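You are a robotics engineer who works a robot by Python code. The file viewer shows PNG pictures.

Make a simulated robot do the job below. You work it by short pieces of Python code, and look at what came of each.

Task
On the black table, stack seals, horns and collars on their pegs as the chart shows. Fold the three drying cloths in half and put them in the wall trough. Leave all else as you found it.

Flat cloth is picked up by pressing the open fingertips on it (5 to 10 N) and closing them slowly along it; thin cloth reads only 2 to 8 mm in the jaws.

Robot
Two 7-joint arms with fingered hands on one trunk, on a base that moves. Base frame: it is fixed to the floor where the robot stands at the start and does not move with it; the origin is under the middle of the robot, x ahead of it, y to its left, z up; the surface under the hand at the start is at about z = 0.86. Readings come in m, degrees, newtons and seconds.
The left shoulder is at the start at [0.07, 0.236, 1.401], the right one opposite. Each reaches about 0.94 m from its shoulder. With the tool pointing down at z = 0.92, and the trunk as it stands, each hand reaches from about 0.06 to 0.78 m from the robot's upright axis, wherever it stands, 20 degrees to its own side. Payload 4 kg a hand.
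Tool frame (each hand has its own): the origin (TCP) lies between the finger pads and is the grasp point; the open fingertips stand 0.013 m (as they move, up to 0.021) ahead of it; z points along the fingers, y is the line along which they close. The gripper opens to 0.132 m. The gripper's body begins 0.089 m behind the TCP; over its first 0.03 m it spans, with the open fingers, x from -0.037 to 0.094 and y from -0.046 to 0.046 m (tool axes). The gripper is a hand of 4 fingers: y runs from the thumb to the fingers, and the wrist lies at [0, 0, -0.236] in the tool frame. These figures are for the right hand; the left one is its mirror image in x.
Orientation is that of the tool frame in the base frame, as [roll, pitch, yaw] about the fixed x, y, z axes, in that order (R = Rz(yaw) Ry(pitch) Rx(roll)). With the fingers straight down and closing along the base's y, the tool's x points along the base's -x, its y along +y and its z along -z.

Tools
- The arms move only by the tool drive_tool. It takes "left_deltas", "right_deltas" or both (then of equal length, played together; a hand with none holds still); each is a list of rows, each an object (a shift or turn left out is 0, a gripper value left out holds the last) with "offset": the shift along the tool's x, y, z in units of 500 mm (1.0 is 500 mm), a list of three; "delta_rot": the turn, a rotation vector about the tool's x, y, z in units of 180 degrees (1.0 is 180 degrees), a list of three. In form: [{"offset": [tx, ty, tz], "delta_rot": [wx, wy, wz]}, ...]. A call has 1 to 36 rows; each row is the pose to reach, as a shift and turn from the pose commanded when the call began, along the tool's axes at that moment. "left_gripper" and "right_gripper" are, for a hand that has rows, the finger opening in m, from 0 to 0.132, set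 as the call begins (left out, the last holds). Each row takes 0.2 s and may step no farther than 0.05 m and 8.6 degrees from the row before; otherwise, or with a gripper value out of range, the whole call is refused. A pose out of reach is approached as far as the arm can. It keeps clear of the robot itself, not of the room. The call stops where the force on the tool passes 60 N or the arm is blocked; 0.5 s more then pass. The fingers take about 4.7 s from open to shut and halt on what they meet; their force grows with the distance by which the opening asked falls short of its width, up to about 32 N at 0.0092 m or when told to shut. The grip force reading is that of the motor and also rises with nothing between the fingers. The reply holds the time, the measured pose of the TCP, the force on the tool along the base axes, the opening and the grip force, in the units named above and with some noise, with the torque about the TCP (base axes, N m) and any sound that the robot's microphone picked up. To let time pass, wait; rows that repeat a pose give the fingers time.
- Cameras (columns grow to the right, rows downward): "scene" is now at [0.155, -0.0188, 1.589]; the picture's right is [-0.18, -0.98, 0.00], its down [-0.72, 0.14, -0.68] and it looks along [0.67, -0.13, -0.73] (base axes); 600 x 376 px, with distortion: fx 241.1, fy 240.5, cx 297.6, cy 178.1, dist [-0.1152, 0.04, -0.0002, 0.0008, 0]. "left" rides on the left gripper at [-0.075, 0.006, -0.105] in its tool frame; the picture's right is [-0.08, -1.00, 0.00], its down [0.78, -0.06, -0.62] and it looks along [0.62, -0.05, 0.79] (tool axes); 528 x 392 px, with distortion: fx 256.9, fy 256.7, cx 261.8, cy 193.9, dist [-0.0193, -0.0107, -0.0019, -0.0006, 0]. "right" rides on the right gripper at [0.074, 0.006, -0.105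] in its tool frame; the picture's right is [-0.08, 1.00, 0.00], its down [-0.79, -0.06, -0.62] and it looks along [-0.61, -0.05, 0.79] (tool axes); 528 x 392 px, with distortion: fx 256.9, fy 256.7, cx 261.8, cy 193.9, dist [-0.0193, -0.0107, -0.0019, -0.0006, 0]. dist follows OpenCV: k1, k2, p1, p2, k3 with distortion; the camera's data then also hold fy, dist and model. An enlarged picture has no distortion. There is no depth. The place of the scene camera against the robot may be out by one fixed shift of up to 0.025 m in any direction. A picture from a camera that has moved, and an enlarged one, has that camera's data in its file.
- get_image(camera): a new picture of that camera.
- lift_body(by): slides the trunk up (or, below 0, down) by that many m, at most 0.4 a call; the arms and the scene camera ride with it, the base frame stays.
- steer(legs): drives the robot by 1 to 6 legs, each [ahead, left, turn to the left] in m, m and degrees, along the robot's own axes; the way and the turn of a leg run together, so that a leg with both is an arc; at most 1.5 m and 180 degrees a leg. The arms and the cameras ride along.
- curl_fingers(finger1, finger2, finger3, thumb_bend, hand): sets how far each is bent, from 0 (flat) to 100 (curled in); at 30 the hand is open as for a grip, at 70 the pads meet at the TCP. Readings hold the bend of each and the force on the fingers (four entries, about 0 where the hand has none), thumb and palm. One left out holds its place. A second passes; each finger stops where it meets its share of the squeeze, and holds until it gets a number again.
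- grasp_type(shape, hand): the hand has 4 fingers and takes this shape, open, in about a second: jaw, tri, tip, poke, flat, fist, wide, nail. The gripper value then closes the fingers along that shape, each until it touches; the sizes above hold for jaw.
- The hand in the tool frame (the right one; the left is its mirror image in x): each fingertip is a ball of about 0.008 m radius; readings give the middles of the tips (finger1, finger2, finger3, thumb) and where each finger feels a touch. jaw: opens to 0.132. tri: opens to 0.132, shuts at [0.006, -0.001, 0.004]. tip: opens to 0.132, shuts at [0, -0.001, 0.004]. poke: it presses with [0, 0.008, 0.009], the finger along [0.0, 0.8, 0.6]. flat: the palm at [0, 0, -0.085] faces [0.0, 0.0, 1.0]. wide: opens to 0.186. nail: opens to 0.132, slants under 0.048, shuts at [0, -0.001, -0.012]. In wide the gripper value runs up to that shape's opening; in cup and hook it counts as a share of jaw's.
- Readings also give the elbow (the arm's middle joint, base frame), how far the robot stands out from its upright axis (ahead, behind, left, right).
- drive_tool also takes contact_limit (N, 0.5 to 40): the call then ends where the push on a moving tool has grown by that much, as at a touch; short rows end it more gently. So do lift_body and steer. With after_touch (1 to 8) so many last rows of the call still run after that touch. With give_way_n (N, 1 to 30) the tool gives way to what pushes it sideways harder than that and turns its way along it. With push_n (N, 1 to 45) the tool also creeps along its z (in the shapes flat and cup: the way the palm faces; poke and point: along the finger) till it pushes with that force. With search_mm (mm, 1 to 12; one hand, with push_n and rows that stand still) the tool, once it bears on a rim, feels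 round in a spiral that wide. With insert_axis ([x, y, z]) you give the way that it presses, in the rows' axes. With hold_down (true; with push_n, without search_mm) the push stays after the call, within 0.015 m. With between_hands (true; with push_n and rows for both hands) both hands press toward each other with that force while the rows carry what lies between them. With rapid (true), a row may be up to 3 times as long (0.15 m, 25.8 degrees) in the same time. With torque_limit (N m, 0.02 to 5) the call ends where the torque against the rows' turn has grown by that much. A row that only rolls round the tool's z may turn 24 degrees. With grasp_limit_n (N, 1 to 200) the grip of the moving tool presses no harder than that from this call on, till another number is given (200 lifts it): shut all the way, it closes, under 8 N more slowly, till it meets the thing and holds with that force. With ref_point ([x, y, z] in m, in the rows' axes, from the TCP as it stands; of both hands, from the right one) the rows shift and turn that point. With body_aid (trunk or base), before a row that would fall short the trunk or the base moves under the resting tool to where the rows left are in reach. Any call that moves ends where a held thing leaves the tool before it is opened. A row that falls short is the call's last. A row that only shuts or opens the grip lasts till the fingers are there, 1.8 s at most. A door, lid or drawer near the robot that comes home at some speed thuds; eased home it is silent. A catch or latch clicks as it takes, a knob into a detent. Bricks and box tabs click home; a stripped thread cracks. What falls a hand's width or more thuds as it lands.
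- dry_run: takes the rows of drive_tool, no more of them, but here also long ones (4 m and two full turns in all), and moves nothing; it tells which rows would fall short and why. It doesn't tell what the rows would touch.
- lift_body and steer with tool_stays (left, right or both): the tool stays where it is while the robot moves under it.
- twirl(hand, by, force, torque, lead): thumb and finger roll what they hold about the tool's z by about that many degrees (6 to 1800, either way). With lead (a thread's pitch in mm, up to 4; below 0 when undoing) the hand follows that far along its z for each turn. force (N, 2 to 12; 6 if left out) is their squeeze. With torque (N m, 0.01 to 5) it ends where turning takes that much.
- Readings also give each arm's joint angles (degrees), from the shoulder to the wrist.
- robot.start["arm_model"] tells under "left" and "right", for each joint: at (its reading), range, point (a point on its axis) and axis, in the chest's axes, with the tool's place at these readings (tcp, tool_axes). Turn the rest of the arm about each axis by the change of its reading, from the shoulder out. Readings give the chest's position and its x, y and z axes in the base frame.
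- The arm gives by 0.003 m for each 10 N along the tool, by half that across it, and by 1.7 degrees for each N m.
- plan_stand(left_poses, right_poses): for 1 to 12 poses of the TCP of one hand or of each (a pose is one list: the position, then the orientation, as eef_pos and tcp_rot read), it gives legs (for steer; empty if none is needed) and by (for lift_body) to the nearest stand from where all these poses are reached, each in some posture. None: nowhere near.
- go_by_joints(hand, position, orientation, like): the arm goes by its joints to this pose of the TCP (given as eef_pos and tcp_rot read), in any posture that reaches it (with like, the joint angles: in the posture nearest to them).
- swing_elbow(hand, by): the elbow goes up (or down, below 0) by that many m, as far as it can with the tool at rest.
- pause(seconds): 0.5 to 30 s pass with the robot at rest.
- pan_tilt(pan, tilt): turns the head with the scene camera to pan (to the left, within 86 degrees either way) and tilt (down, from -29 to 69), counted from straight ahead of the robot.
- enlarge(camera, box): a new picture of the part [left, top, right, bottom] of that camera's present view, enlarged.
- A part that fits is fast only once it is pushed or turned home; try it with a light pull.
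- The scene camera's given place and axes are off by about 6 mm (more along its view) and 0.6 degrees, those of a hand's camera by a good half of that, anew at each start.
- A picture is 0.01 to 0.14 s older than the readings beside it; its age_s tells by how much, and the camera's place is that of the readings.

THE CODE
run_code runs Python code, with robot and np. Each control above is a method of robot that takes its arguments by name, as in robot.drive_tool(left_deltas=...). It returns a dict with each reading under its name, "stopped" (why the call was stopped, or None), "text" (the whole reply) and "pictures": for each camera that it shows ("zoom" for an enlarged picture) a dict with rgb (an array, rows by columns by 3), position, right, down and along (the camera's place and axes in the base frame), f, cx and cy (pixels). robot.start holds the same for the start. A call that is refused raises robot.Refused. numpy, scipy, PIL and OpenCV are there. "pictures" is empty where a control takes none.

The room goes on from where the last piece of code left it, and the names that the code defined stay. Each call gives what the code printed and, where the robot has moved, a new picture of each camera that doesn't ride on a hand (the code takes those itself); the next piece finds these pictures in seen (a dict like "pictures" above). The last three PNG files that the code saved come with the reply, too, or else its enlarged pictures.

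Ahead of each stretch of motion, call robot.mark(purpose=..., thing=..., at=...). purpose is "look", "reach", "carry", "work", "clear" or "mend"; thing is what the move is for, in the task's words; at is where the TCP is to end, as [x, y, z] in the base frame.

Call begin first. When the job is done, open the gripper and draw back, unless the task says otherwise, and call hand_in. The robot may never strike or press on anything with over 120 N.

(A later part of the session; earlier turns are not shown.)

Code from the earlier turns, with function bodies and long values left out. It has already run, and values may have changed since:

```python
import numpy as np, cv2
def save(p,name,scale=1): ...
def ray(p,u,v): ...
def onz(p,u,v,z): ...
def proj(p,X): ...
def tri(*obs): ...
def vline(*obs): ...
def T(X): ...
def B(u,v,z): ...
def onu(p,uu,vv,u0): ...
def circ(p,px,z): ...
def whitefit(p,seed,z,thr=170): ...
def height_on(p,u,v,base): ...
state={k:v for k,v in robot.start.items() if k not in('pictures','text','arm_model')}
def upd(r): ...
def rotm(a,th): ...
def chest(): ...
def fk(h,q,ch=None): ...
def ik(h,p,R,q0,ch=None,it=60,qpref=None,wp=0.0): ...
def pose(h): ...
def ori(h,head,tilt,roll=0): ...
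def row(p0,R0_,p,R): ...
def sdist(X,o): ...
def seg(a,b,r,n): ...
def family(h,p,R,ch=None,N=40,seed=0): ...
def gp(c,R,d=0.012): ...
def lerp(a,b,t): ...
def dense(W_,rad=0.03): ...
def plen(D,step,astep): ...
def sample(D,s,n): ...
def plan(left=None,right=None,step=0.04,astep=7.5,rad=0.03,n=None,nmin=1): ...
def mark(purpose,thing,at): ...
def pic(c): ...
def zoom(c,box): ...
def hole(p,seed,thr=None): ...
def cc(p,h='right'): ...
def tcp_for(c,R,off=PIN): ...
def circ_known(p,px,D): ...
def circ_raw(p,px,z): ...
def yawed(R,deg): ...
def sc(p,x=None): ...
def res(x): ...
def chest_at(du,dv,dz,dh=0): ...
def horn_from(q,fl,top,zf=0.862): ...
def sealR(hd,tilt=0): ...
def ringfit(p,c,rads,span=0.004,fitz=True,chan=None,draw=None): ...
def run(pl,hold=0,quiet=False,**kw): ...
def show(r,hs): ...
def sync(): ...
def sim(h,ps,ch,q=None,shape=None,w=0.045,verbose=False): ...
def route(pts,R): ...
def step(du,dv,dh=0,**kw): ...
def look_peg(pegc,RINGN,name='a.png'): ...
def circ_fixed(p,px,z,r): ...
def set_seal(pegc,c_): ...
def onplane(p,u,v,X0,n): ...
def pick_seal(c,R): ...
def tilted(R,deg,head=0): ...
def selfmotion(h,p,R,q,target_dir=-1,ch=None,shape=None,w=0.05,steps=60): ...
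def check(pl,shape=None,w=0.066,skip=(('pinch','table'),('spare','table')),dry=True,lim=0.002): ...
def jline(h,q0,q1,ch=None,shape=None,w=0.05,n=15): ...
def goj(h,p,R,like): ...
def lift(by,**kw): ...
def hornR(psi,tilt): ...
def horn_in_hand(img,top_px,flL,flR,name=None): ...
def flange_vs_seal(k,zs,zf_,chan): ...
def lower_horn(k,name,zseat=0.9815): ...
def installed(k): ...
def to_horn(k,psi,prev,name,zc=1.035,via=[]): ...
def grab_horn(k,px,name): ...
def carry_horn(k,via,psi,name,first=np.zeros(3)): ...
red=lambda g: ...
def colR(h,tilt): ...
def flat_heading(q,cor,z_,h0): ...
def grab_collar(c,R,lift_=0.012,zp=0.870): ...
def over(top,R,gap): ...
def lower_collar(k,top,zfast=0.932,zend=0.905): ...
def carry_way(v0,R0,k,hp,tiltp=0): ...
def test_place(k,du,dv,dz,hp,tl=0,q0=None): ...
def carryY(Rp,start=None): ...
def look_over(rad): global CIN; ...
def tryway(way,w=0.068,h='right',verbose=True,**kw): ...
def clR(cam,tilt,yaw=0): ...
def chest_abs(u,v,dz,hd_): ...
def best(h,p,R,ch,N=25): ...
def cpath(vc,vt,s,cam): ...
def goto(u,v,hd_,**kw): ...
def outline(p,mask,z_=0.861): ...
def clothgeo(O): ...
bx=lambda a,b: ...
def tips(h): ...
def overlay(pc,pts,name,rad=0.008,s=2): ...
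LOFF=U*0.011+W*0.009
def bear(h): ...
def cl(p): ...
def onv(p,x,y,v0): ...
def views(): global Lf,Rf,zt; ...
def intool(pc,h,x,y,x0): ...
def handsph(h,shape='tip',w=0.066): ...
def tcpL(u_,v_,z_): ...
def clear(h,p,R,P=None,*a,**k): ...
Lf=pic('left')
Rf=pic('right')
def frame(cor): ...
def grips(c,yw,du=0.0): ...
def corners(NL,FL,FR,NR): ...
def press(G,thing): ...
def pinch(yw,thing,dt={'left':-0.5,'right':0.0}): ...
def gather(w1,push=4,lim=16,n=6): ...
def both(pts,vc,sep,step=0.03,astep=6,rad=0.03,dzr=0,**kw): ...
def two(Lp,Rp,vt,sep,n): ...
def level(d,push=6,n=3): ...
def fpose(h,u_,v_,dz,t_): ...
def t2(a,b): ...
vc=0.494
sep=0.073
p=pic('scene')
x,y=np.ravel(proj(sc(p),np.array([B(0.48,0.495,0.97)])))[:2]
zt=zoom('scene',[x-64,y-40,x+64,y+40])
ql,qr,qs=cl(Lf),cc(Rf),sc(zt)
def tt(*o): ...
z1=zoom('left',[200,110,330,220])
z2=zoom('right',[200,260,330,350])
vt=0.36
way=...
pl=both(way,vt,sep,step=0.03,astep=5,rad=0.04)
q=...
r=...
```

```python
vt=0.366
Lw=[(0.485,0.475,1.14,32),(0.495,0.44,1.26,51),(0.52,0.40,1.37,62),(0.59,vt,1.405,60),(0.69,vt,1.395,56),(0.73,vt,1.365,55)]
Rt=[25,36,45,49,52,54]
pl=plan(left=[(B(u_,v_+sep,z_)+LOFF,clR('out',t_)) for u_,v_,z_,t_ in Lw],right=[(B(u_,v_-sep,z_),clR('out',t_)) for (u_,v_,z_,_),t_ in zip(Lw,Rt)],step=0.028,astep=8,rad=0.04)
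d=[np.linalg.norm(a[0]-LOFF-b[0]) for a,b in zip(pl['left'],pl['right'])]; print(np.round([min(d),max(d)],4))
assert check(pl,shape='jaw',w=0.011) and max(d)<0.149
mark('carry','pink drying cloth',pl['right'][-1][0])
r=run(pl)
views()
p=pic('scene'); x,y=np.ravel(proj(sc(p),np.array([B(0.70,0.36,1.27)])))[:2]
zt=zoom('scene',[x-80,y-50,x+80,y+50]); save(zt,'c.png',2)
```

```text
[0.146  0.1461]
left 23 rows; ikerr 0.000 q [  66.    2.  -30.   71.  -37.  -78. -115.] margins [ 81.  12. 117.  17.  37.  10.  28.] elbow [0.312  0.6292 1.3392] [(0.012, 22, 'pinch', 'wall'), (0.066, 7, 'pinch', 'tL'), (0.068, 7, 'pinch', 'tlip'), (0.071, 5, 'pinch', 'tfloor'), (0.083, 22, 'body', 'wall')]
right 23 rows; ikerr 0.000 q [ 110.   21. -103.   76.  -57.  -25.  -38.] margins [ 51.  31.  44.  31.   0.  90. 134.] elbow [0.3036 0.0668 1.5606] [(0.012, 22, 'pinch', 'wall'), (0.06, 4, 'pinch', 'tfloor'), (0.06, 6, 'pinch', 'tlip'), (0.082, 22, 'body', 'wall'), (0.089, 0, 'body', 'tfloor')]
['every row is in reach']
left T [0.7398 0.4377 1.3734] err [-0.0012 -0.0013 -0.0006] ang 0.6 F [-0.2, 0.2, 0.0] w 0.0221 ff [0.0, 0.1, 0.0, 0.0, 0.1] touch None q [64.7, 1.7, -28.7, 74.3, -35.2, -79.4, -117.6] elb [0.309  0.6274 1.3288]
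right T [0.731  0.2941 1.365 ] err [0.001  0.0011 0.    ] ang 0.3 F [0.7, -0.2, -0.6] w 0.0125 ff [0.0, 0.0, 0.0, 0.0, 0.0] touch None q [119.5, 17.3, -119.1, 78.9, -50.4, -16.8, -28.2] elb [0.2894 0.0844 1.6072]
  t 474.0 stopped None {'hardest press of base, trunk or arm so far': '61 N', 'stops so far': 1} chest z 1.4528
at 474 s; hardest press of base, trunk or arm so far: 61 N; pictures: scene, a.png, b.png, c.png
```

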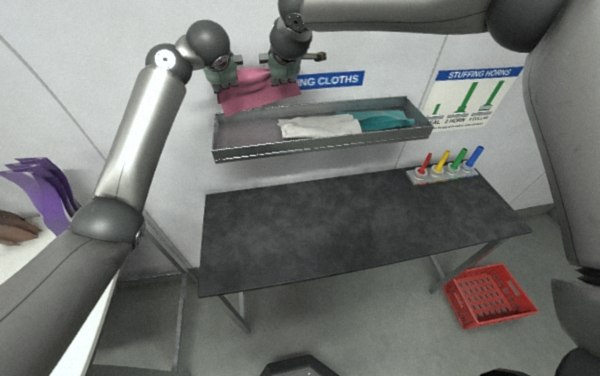

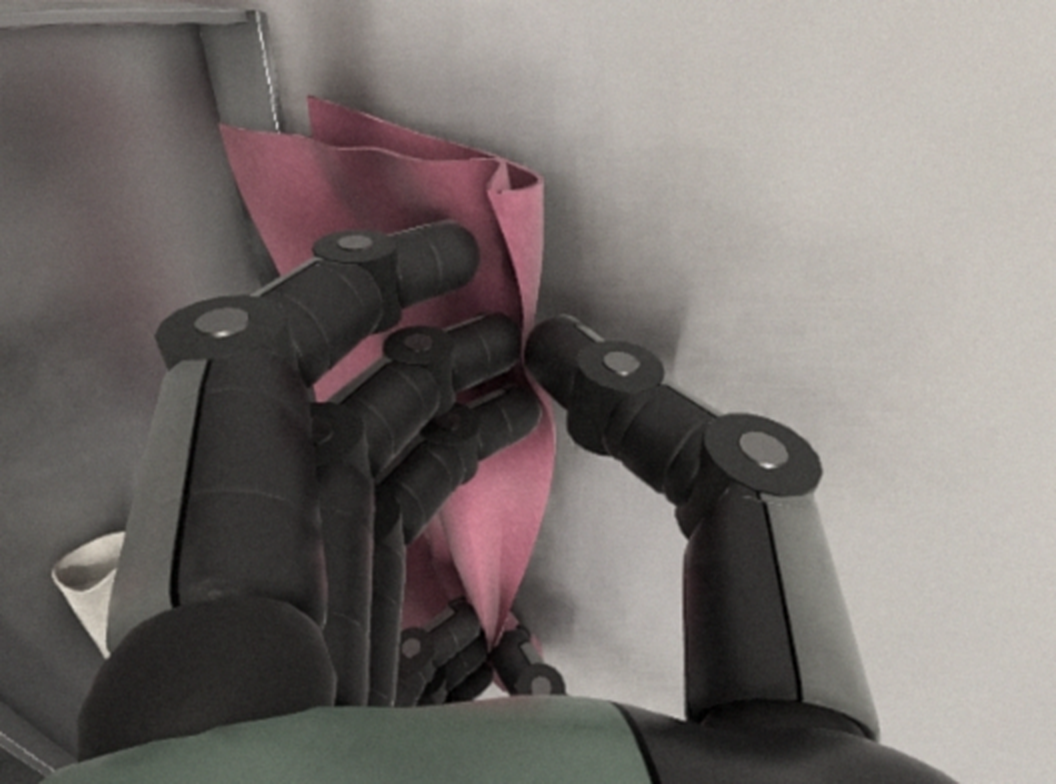

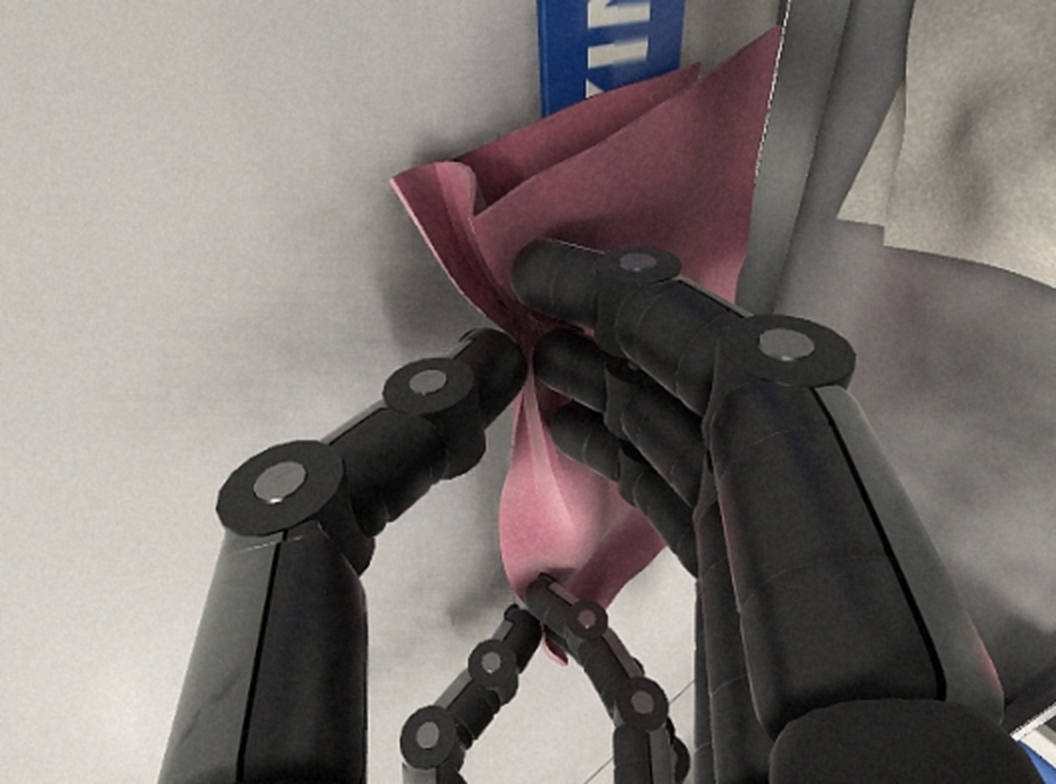

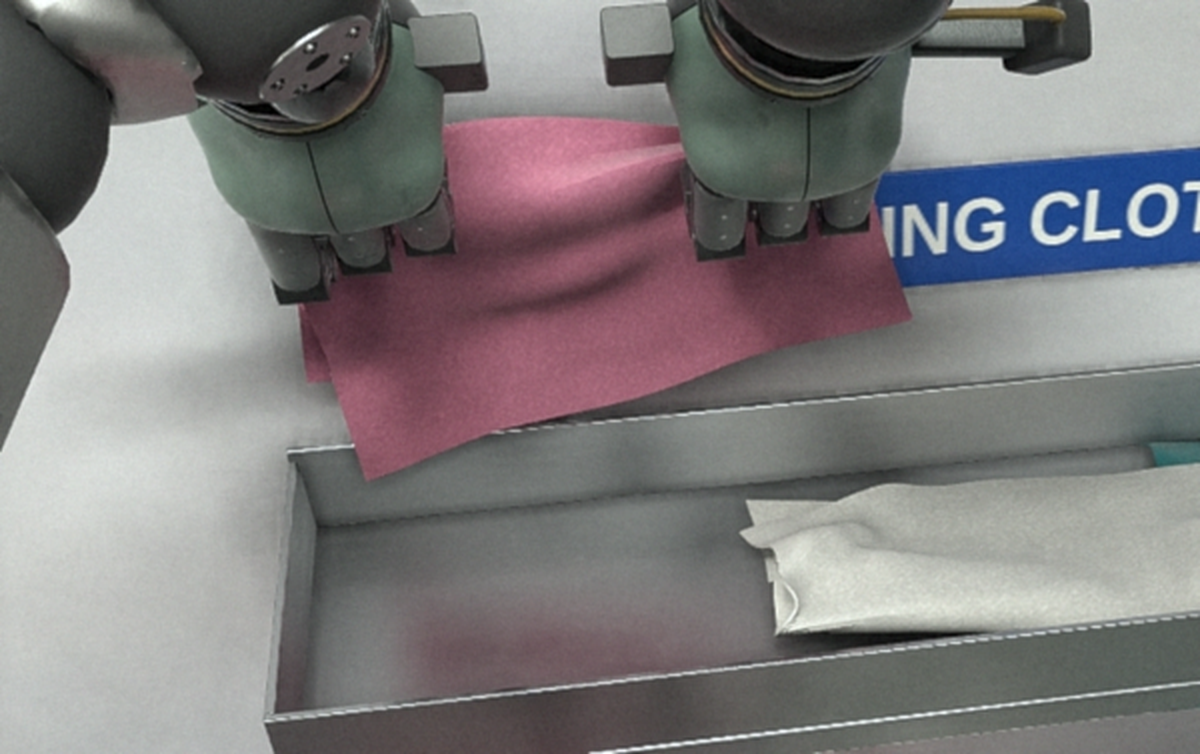

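```python
ql,qr,qs=cl(Lf),cc(Rf),sc(zt)
print('NL',*tt((ql,219,124),(qs,367,480)))
print('FL',*tt((ql,308,96),(qs,308,382)))
print('NR',*tt((qr,781,24),(qs,912,319)))
for u_ in (0.745,0.752,0.76): print('FR',T(onu(qr,700/2,62/2,u_)),'FL',T(onu(ql,308/2,96/2,u_)))
for u_ in (0.73,0.74,0.75): print('NR',T(onu(qr,781/2,24/2,u_)),'NL',T(onu(ql,219/2,124/2,u_)))
print('check back rim',*tt((ql,258,13),(qs,289,453)))
print('white',*tt((qr,837,218),(qs,747,500)),*tt((qr,884,245),(qs,739,533)))
```

```text
NL [0.7433 0.4703 1.2196] [0.0027 0.0027]
FL [0.7489 0.4847 1.2651] [0.0028 0.0028]
NR [0.7405 0.2323 1.2725] [0.0002 0.0002]
FR [0.745  0.2387 1.2978] FL [0.745  0.4837 1.2735]
FR [0.752  0.2399 1.2889] FL [0.752  0.4818 1.2637]
FR [0.76   0.2414 1.2787] FL [0.76   0.4795 1.2526]
NR [0.73   0.2313 1.2894] NL [0.73   0.4741 1.2481]
NR [0.74   0.2325 1.2732] NL [0.74   0.4698 1.229 ]
NR [0.75   0.2337 1.257 ] NL [0.75   0.4655 1.21  ]
check back rim [0.7647 0.5034 1.223 ] [0.0028 0.0028]
white [0.7504 0.308  1.1847] [0.0012 0.0012] [0.7295 0.3147 1.1818] [0.0015 0.0015]
at 474 s; hardest press of base, trunk or arm so far: 61 N; pictures: none, as the robot has not moved
```

```python
pl=two([(0.735,1.35,56),(0.735,1.336,56),(0.721,1.315,55)],[(0.734,1.348,55),(0.734,1.331,55),(0.731,1.311,55)],vt,sep,7)
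assert check(pl,shape='jaw',w=0.008)
mark('carry','pink drying cloth',B(0.645,vt-sep,1.235))
r=run(pl)
views()
zt=zoom('scene',[x-80,y-40,x+80,y+60]); save(zt,'c.png',2)
```

```text
left 7 rows; ikerr 0.000 q [  61.    5.  -34.   76.  -32.  -76. -115.] margins [105.  25. 113.  68.  50.  38.  55.] elbow [0.2999 0.6446 1.3054] [(0.008, 2, 'pinch', 'wall'), (0.075, 6, 'pinch', 'tL'), (0.075, 6, 'pinch', 'tback'), (0.08, 1, 'body', 'wall'), (0.099, 2, 'cam', 'wall')]
right 7 rows; ikerr 0.000 q [ 115.   18. -122.   80.  -45.  -22.  -28.] margins [ 52.  40.  25.  64.  35.  93. 143.] elbow [0.3033 0.082  1.5785] [(0.009, 2, 'pinch', 'wall'), (0.067, 6, 'pinch', 'tback'), (0.079, 2, 'body', 'wall'), (0.097, 6, 'pinch', 'tfloor'), (0.099, 2, 'cam', 'wall')]
['every row is in reach']
left T [0.7314 0.439  1.3244] err [-0.0006 -0.      0.0004] ang 0.5 F [-0.3, 0.2, 0.0] w 0.0221 ff [0.0, 0.1, 0.0, 0.0, 0.0] touch None q [60.4, 4.5, -32.8, 77.3, -33.3, -77.4, -115.0] elb [0.2975 0.6427 1.304 ]
right T [0.7307 0.2934 1.3107] err [-0.0003  0.0004 -0.0003] ang 0.2 F [0.3, -0.3, -0.5] w 0.0125 ff [0.0, 0.0, 0.1, 0.0, 0.0] touch None q [115.3, 17.8, -121.8, 81.2, -45.6, -22.3, -27.1] elb [0.2998 0.0812 1.5831]
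  t 476.5 stopped None {'hardest press of base, trunk or arm so far': '61 N', 'stops so far': 1} chest z 1.4529
at 477 s; hardest press of base, trunk or arm so far: 61 N; pictures: scene, a.png, b.png, c.png
```

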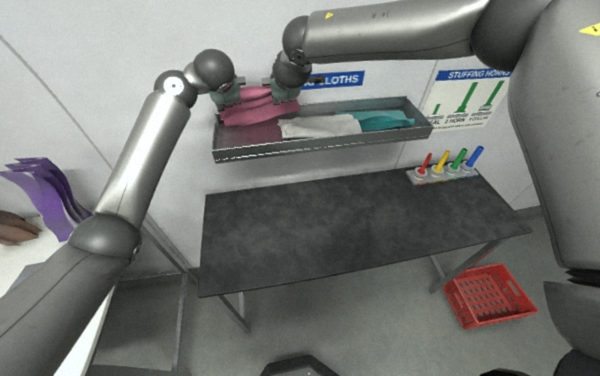

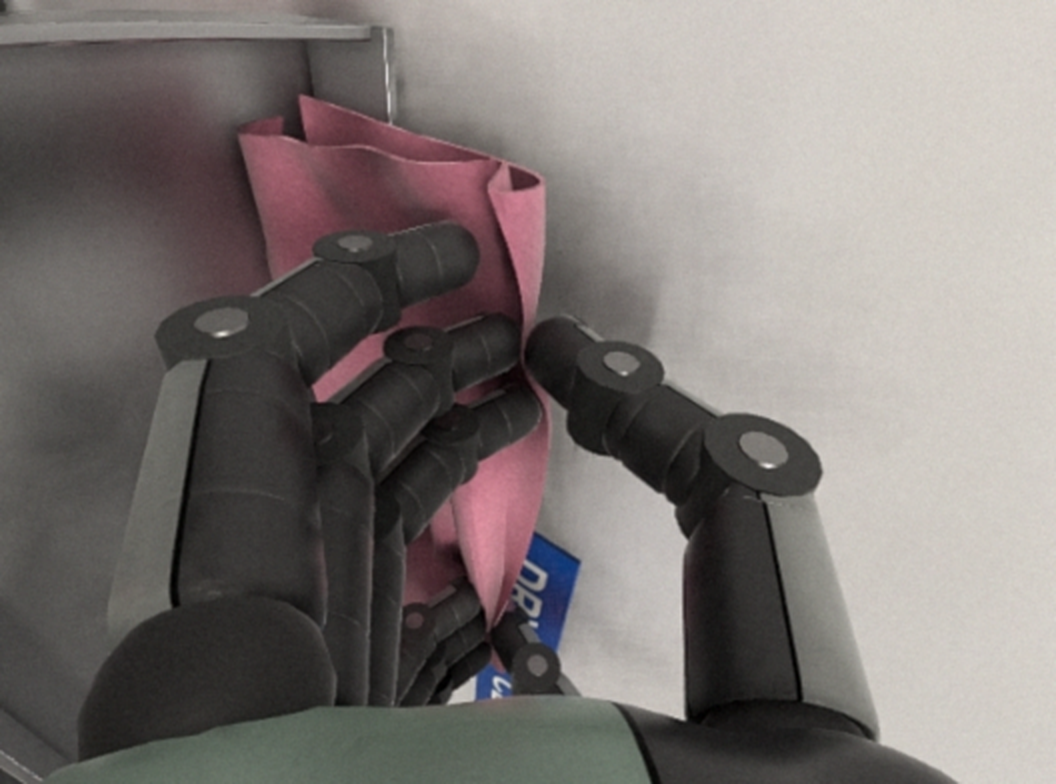

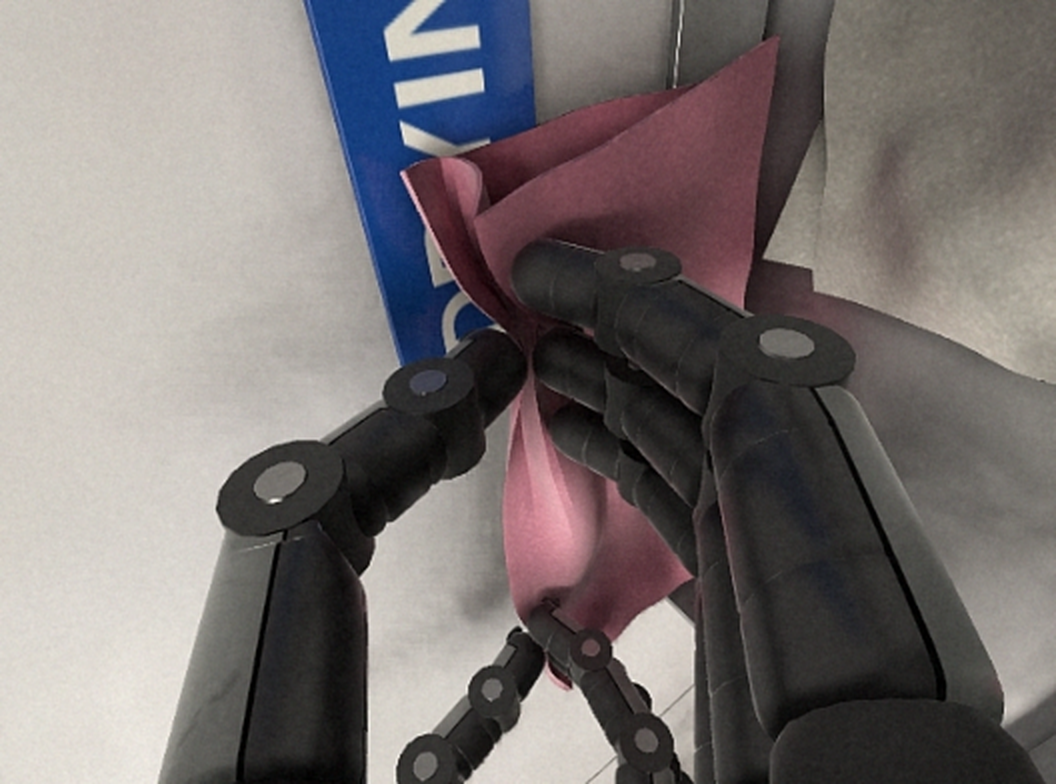

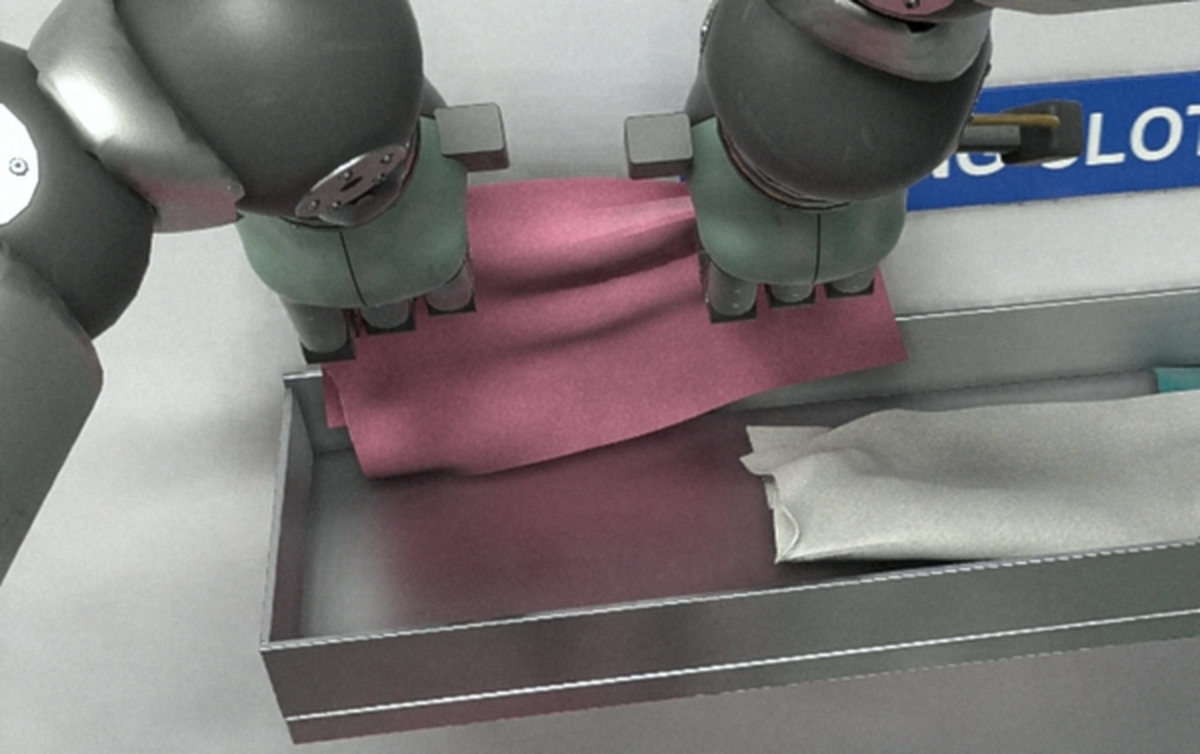

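```python
pl=two([(0.722,1.303,55),(0.73,1.289,56),(0.726,1.278,55)],[(0.733,1.297,55),(0.734,1.283,56),(0.726,1.271,55)],vt,sep,7)
assert check(pl,shape='jaw',w=0.008)
r=run(pl)
views()
zt=zoom('scene',[x-80,y-40,x+80,y+60]); save(zt,'c.png',2)
```

```text
left 7 rows; ikerr 0.000 q [  60.    7.  -39.   75.  -29.  -72. -114.] margins [109.  28. 108.  68.  52.  39.  57.] elbow [0.2955 0.6566 1.2984] [(0.015, 4, 'pinch', 'wall'), (0.042, 6, 'pinch', 'tback'), (0.044, 6, 'pinch', 'tL'), (0.064, 6, 'pinch', 'tfloor'), (0.077, 6, 'pinch', 'brkL1')]
right 7 rows; ikerr 0.000 q [ 112.   17. -124.   81.  -42.  -26.  -27.] margins [ 56.  40.  23.  63.  39.  89. 144.] elbow [0.3093 0.082  1.5615] [(0.01, 2, 'pinch', 'wall'), (0.037, 6, 'pinch', 'tback'), (0.057, 6, 'pinch', 'tfloor'), (0.075, 6, 'body', 'tlip'), (0.075, 6, 'pinch', 'tlip')]
['every row is in reach']
left T [0.7367 0.4391 1.2871] err [-0.0003  0.0001  0.0001] ang 0.2 F [-0.2, 0.3, 0.0] w 0.0221 ff [0.0, 0.0, 0.0, 0.1, 0.1] touch None q [59.2, 7.6, -38.8, 76.6, -29.5, -72.4, -113.2] elb [0.2928 0.6592 1.2959]
right T [0.7262 0.2934 1.2715] err [0.0002 0.0004 0.0005] ang 0.5 F [0.8, 0.0, -0.5] w 0.0125 ff [0.0, 0.0, 0.1, 0.0, 0.0] touch None q [111.9, 18.4, -122.9, 82.9, -42.5, -26.5, -26.9] elb [0.3057 0.0771 1.563 ]
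  t 478.5 stopped None {'hardest press of base, trunk or arm so far': '61 N', 'stops so far': 1} chest z 1.4529
at 479 s; hardest press of base, trunk or arm so far: 61 N; pictures: scene, a.png, b.png, c.png
```

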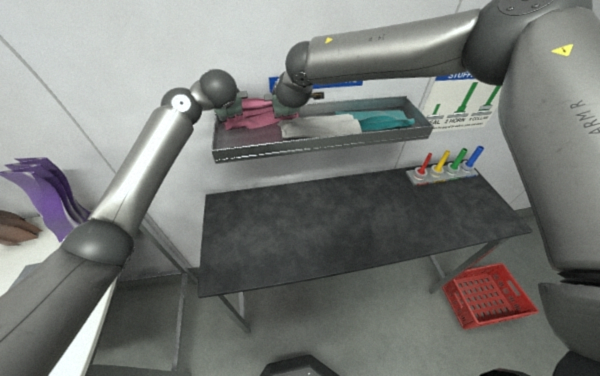

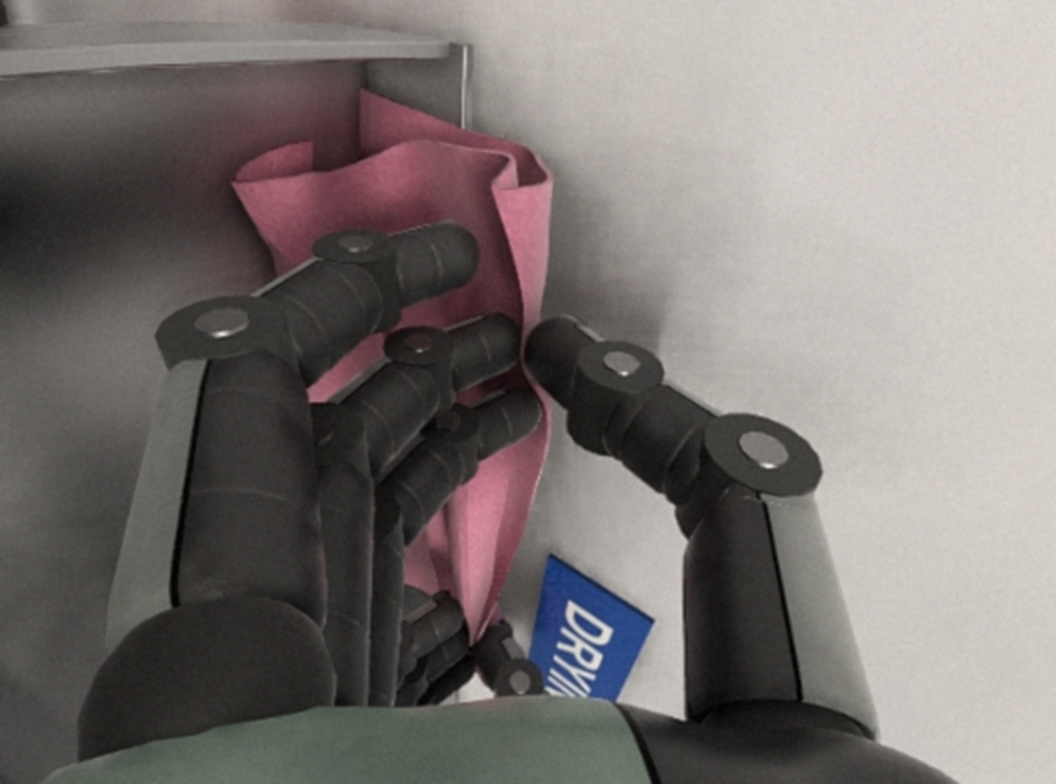

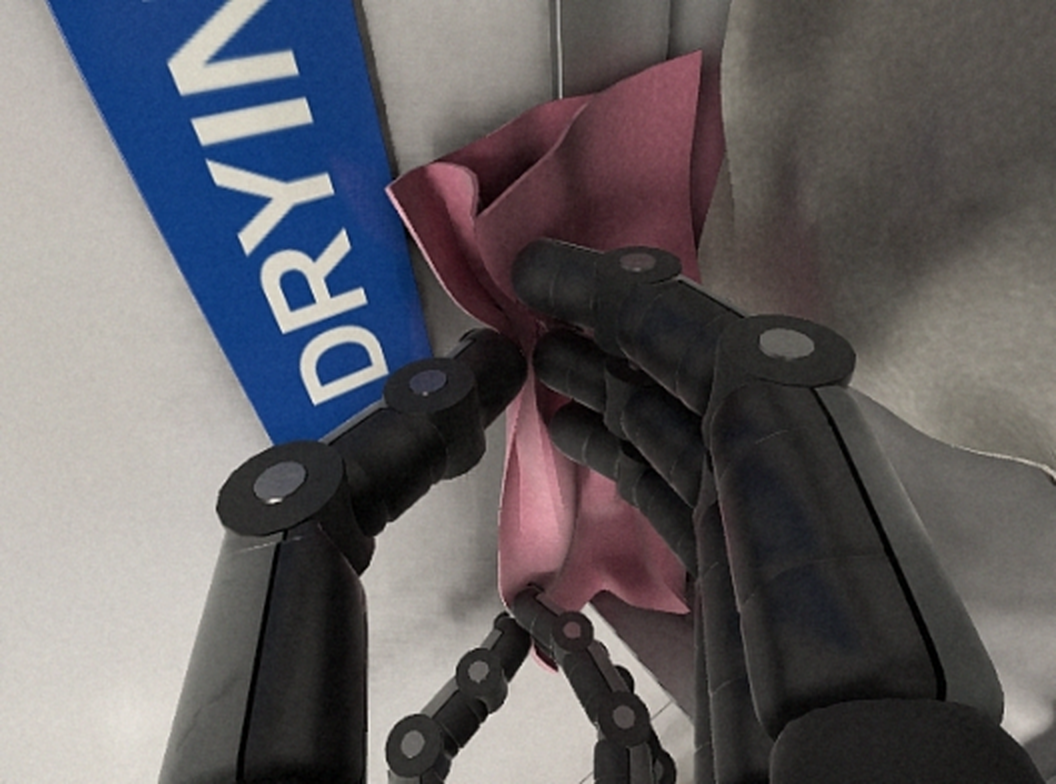

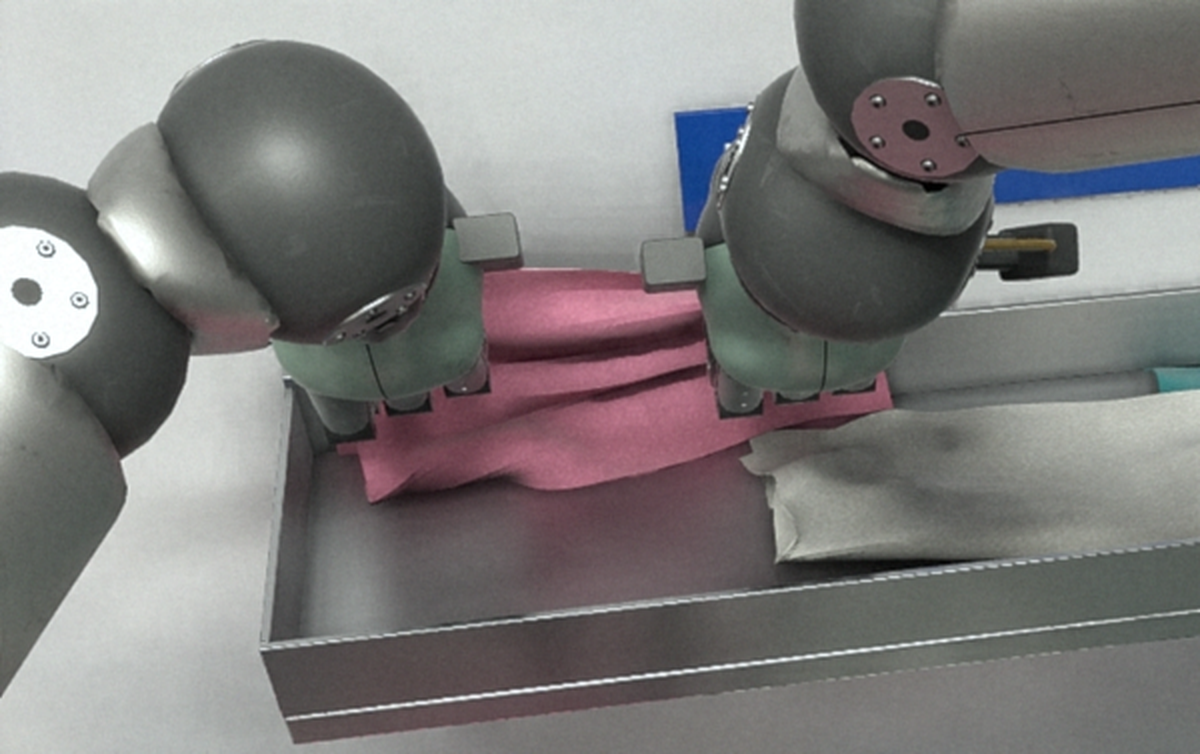

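```python
z3=zoom('scene',[x-36,y+0,x+44,y+50]); save(z3,'c.png',2)
z1=zoom('left',[100,40,300,200]); save(z1,'a.png',2)
z2=zoom('right',[260,220,380,330]); save(z2,'b.png',2)
ql,qr,qs=cl(Lf),cc(Rf),sc(zt)
print('NL',T(onz(ql,313/2,140/2,1.189)),'FL',T(onz(ql,360/2,88/2,1.189)),'belly',T(onz(ql,232/2,182/2,1.192)))
print('NR',T(onz(qr,702/2,50/2,1.189)))
print([np.round(T(onz(qs,a/2,b/2,1.19))+[0.007,0.002,0],3) for a,b in [(372,500),(420,482),(490,475),(520,487),(590,485),(700,455),(750,438),(890,408)]])
```

```text
NL [0.7388 0.473  1.189 ] FL [0.7586 0.4853 1.189 ] belly [0.7097 0.4672 1.192 ]
NR [0.7537 0.2381 1.189 ]
[array([0.72 , 0.476, 1.19 ]), array([0.73 , 0.456, 1.19 ]), array([0.73 , 0.426, 1.19 ]), array([0.719, 0.413, 1.19 ]), array([0.715, 0.383, 1.19 ]), array([0.729, 0.333, 1.19 ]), array([0.738, 0.309, 1.19 ]), array([0.751, 0.243, 1.19 ])]
at 479 s; hardest press of base, trunk or arm so far: 61 N; pictures: c.png, a.png, b.png
```

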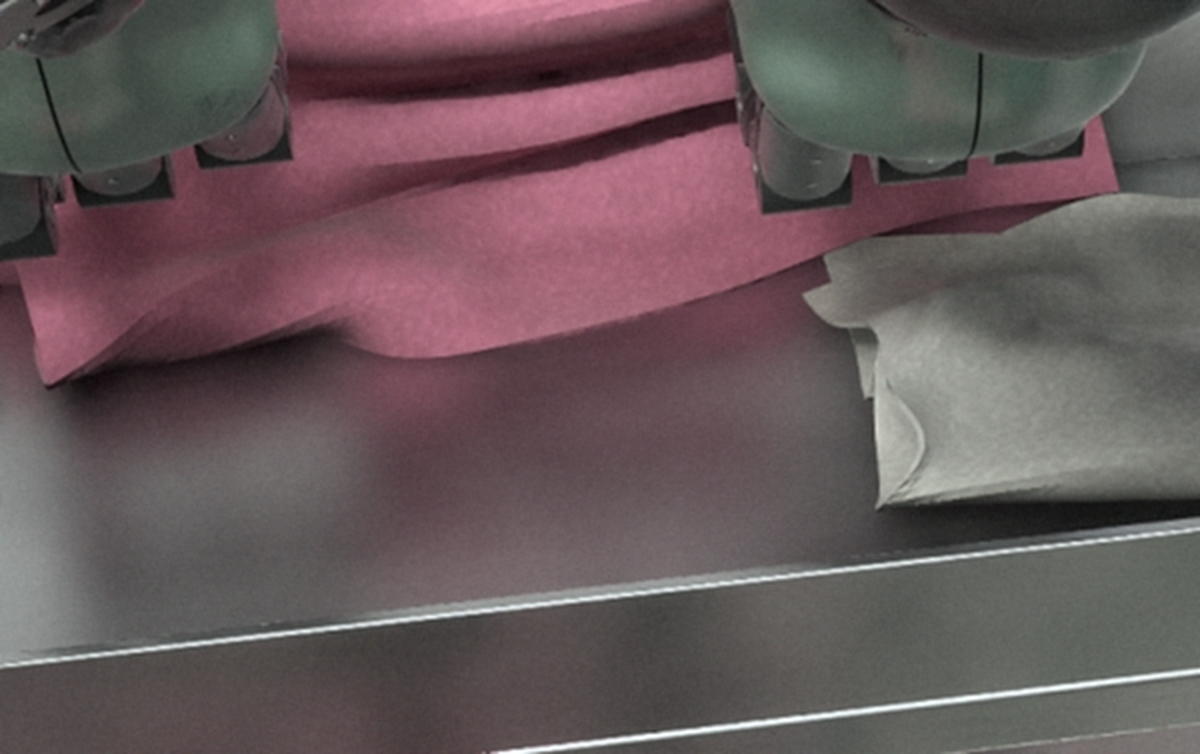

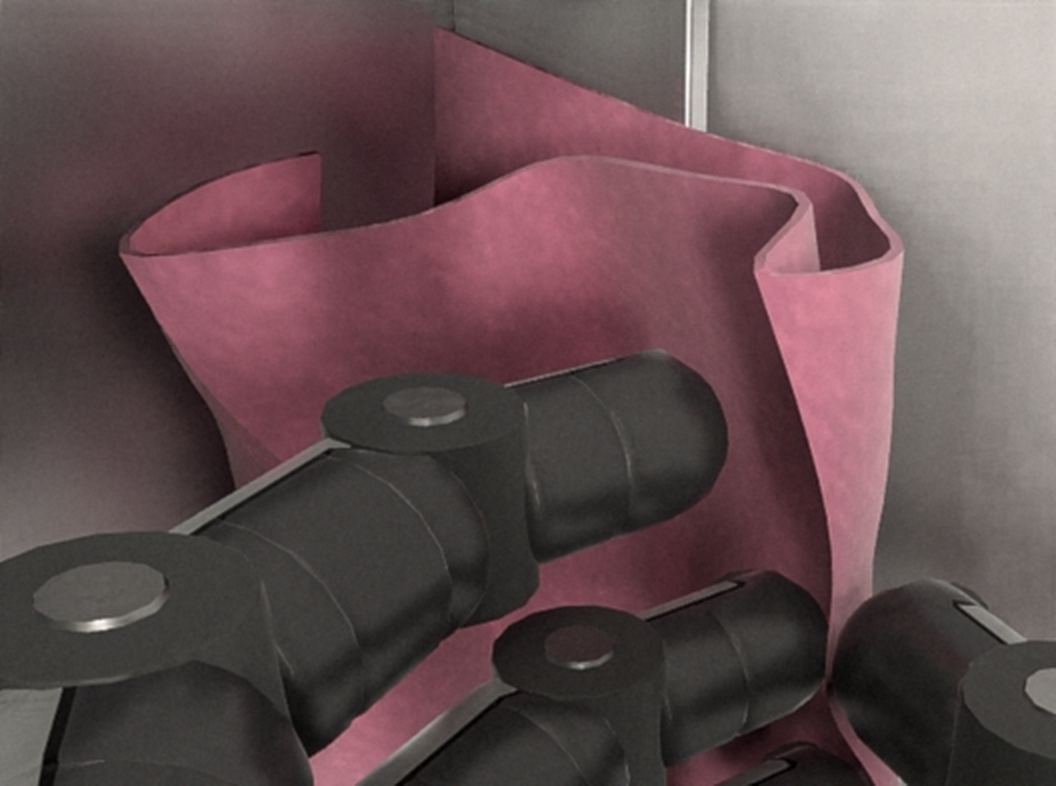

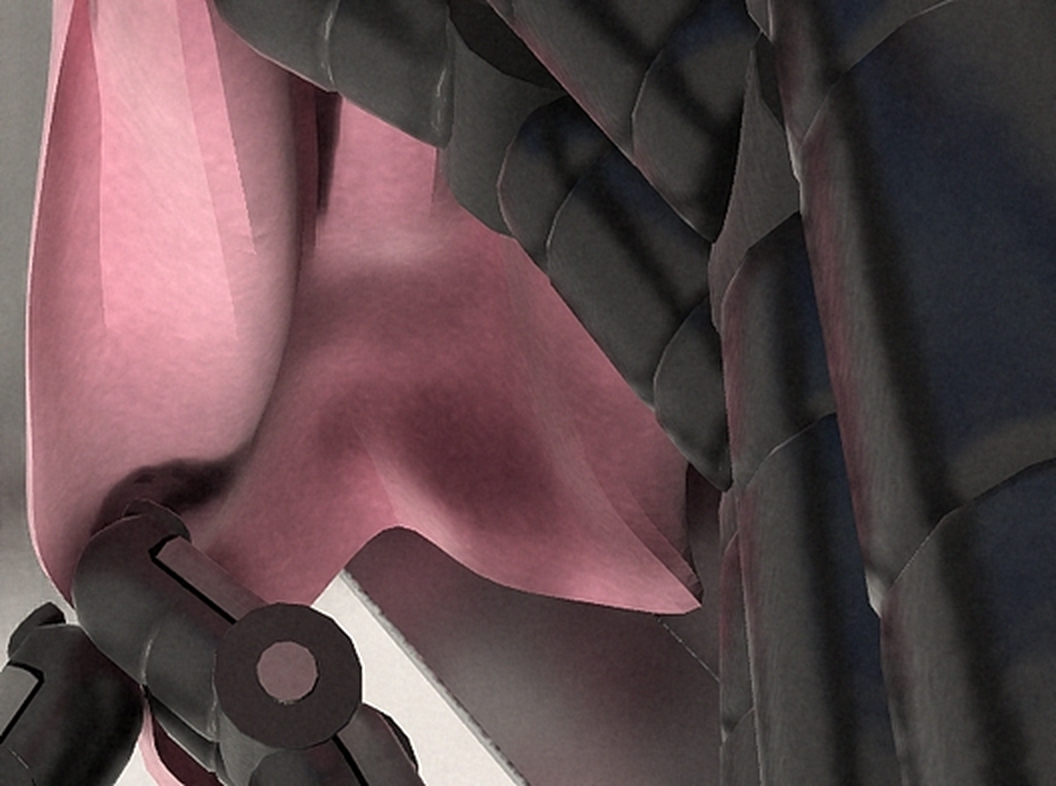

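```python
mark('mend','pink drying cloth',B(0.712,vt-sep,1.283))
pl=two([(0.731,1.30,56),(0.735,1.322,56)],[(0.732,1.295,56),(0.735,1.32,56)],vt,sep,5)
assert check(pl,shape='jaw',w=0.008)
r=run(pl,quiet=True)
z3=zoom('scene',[x-46,y-10,x+50,y+50]); save(z3,'c.png',2)
qs=sc(z3)
pl=two([(0.721,1.306,55),(0.712,1.292,54)],[(0.724,1.303,55),(0.715,1.289,54)],vt,sep,5)
assert check(pl,shape='jaw',w=0.008)
r=run(pl)
z4=zoom('scene',[x-46,y-10,x+50,y+50]); save(z4,'b.png',2)
Lf=pic('left'); save(Lf,'a.png',2); Rf=pic('right')
```

```text
left 5 rows; ikerr 0.000 q [  63.    5.  -36.   73.  -31.  -73. -115.] margins [107.  28. 108.  69.  53.  42.  57.] elbow [0.3057 0.6459 1.3191] [(0.008, 4, 'pinch', 'wall'), (0.046, 0, 'pinch', 'tback'), (0.048, 0, 'pinch', 'tL'), (0.07, 0, 'pinch', 'tfloor'), (0.08, 4, 'body', 'wall')]
right 5 rows; ikerr 0.000 q [ 115.   17. -121.   80.  -45.  -23.  -28.] margins [ 55.  40.  24.  63.  39.  89. 144.] elbow [0.3023 0.0824 1.5807] [(0.008, 4, 'pinch', 'wall'), (0.041, 0, 'pinch', 'tback'), (0.064, 0, 'pinch', 'tfloor'), (0.08, 3, 'body', 'wall'), (0.081, 0, 'body', 'tlip')]
['every row is in reach']
left 5 rows; ikerr 0.000 q [  58.    6.  -34.   78.  -32.  -76. -115.] margins [108.  28. 112.  66.  52.  39.  56.] elbow [0.2927 0.6486 1.2916] [(0.012, 0, 'pinch', 'wall'), (0.055, 4, 'pinch', 'tL'), (0.062, 4, 'pinch', 'tback'), (0.077, 4, 'pinch', 'tlip'), (0.079, 4, 'pinch', 'tfloor')]
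right 5 rows; ikerr 0.000 q [ 114.   18. -123.   84.  -45.  -24.  -26.] margins [ 55.  40.  24.  60.  39.  91. 144.] elbow [0.3032 0.0774 1.5748] [(0.011, 0, 'pinch', 'wall'), (0.058, 4, 'pinch', 'tback'), (0.076, 4, 'pinch', 'tfloor'), (0.078, 4, 'pinch', 'tlip'), (0.082, 0, 'body', 'wall')]
['every row is in reach']
left T [0.7233 0.4391 1.2998] err [ 0.0003  0.0001 -0.0012] ang 0.3 F [-0.1, 0.2, 0.1] w 0.0221 ff [0.0, 0.0, 0.0, 0.0, 0.1] touch None q [57.8, 6.0, -34.6, 79.5, -32.1, -76.8, -114.5] elb [0.2903 0.6509 1.29  ]
right T [0.7148 0.2931 1.2891] err [-0.0002  0.0001  0.0001] ang 0.2 F [1.0, -0.4, -0.4] w 0.0125 ff [0.0, 0.0, 0.1, 0.0, 0.0] touch None q [114.4, 18.9, -122.0, 85.0, -45.9, -24.9, -25.5] elb [0.3001 0.0742 1.5769]
  t 482.0 stopped None {'hardest press of base, trunk or arm so far': '61 N', 'stops so far': 1} chest z 1.4527
at 482 s; hardest press of base, trunk or arm so far: 61 N; pictures: scene, c.png, b.png, a.png
```

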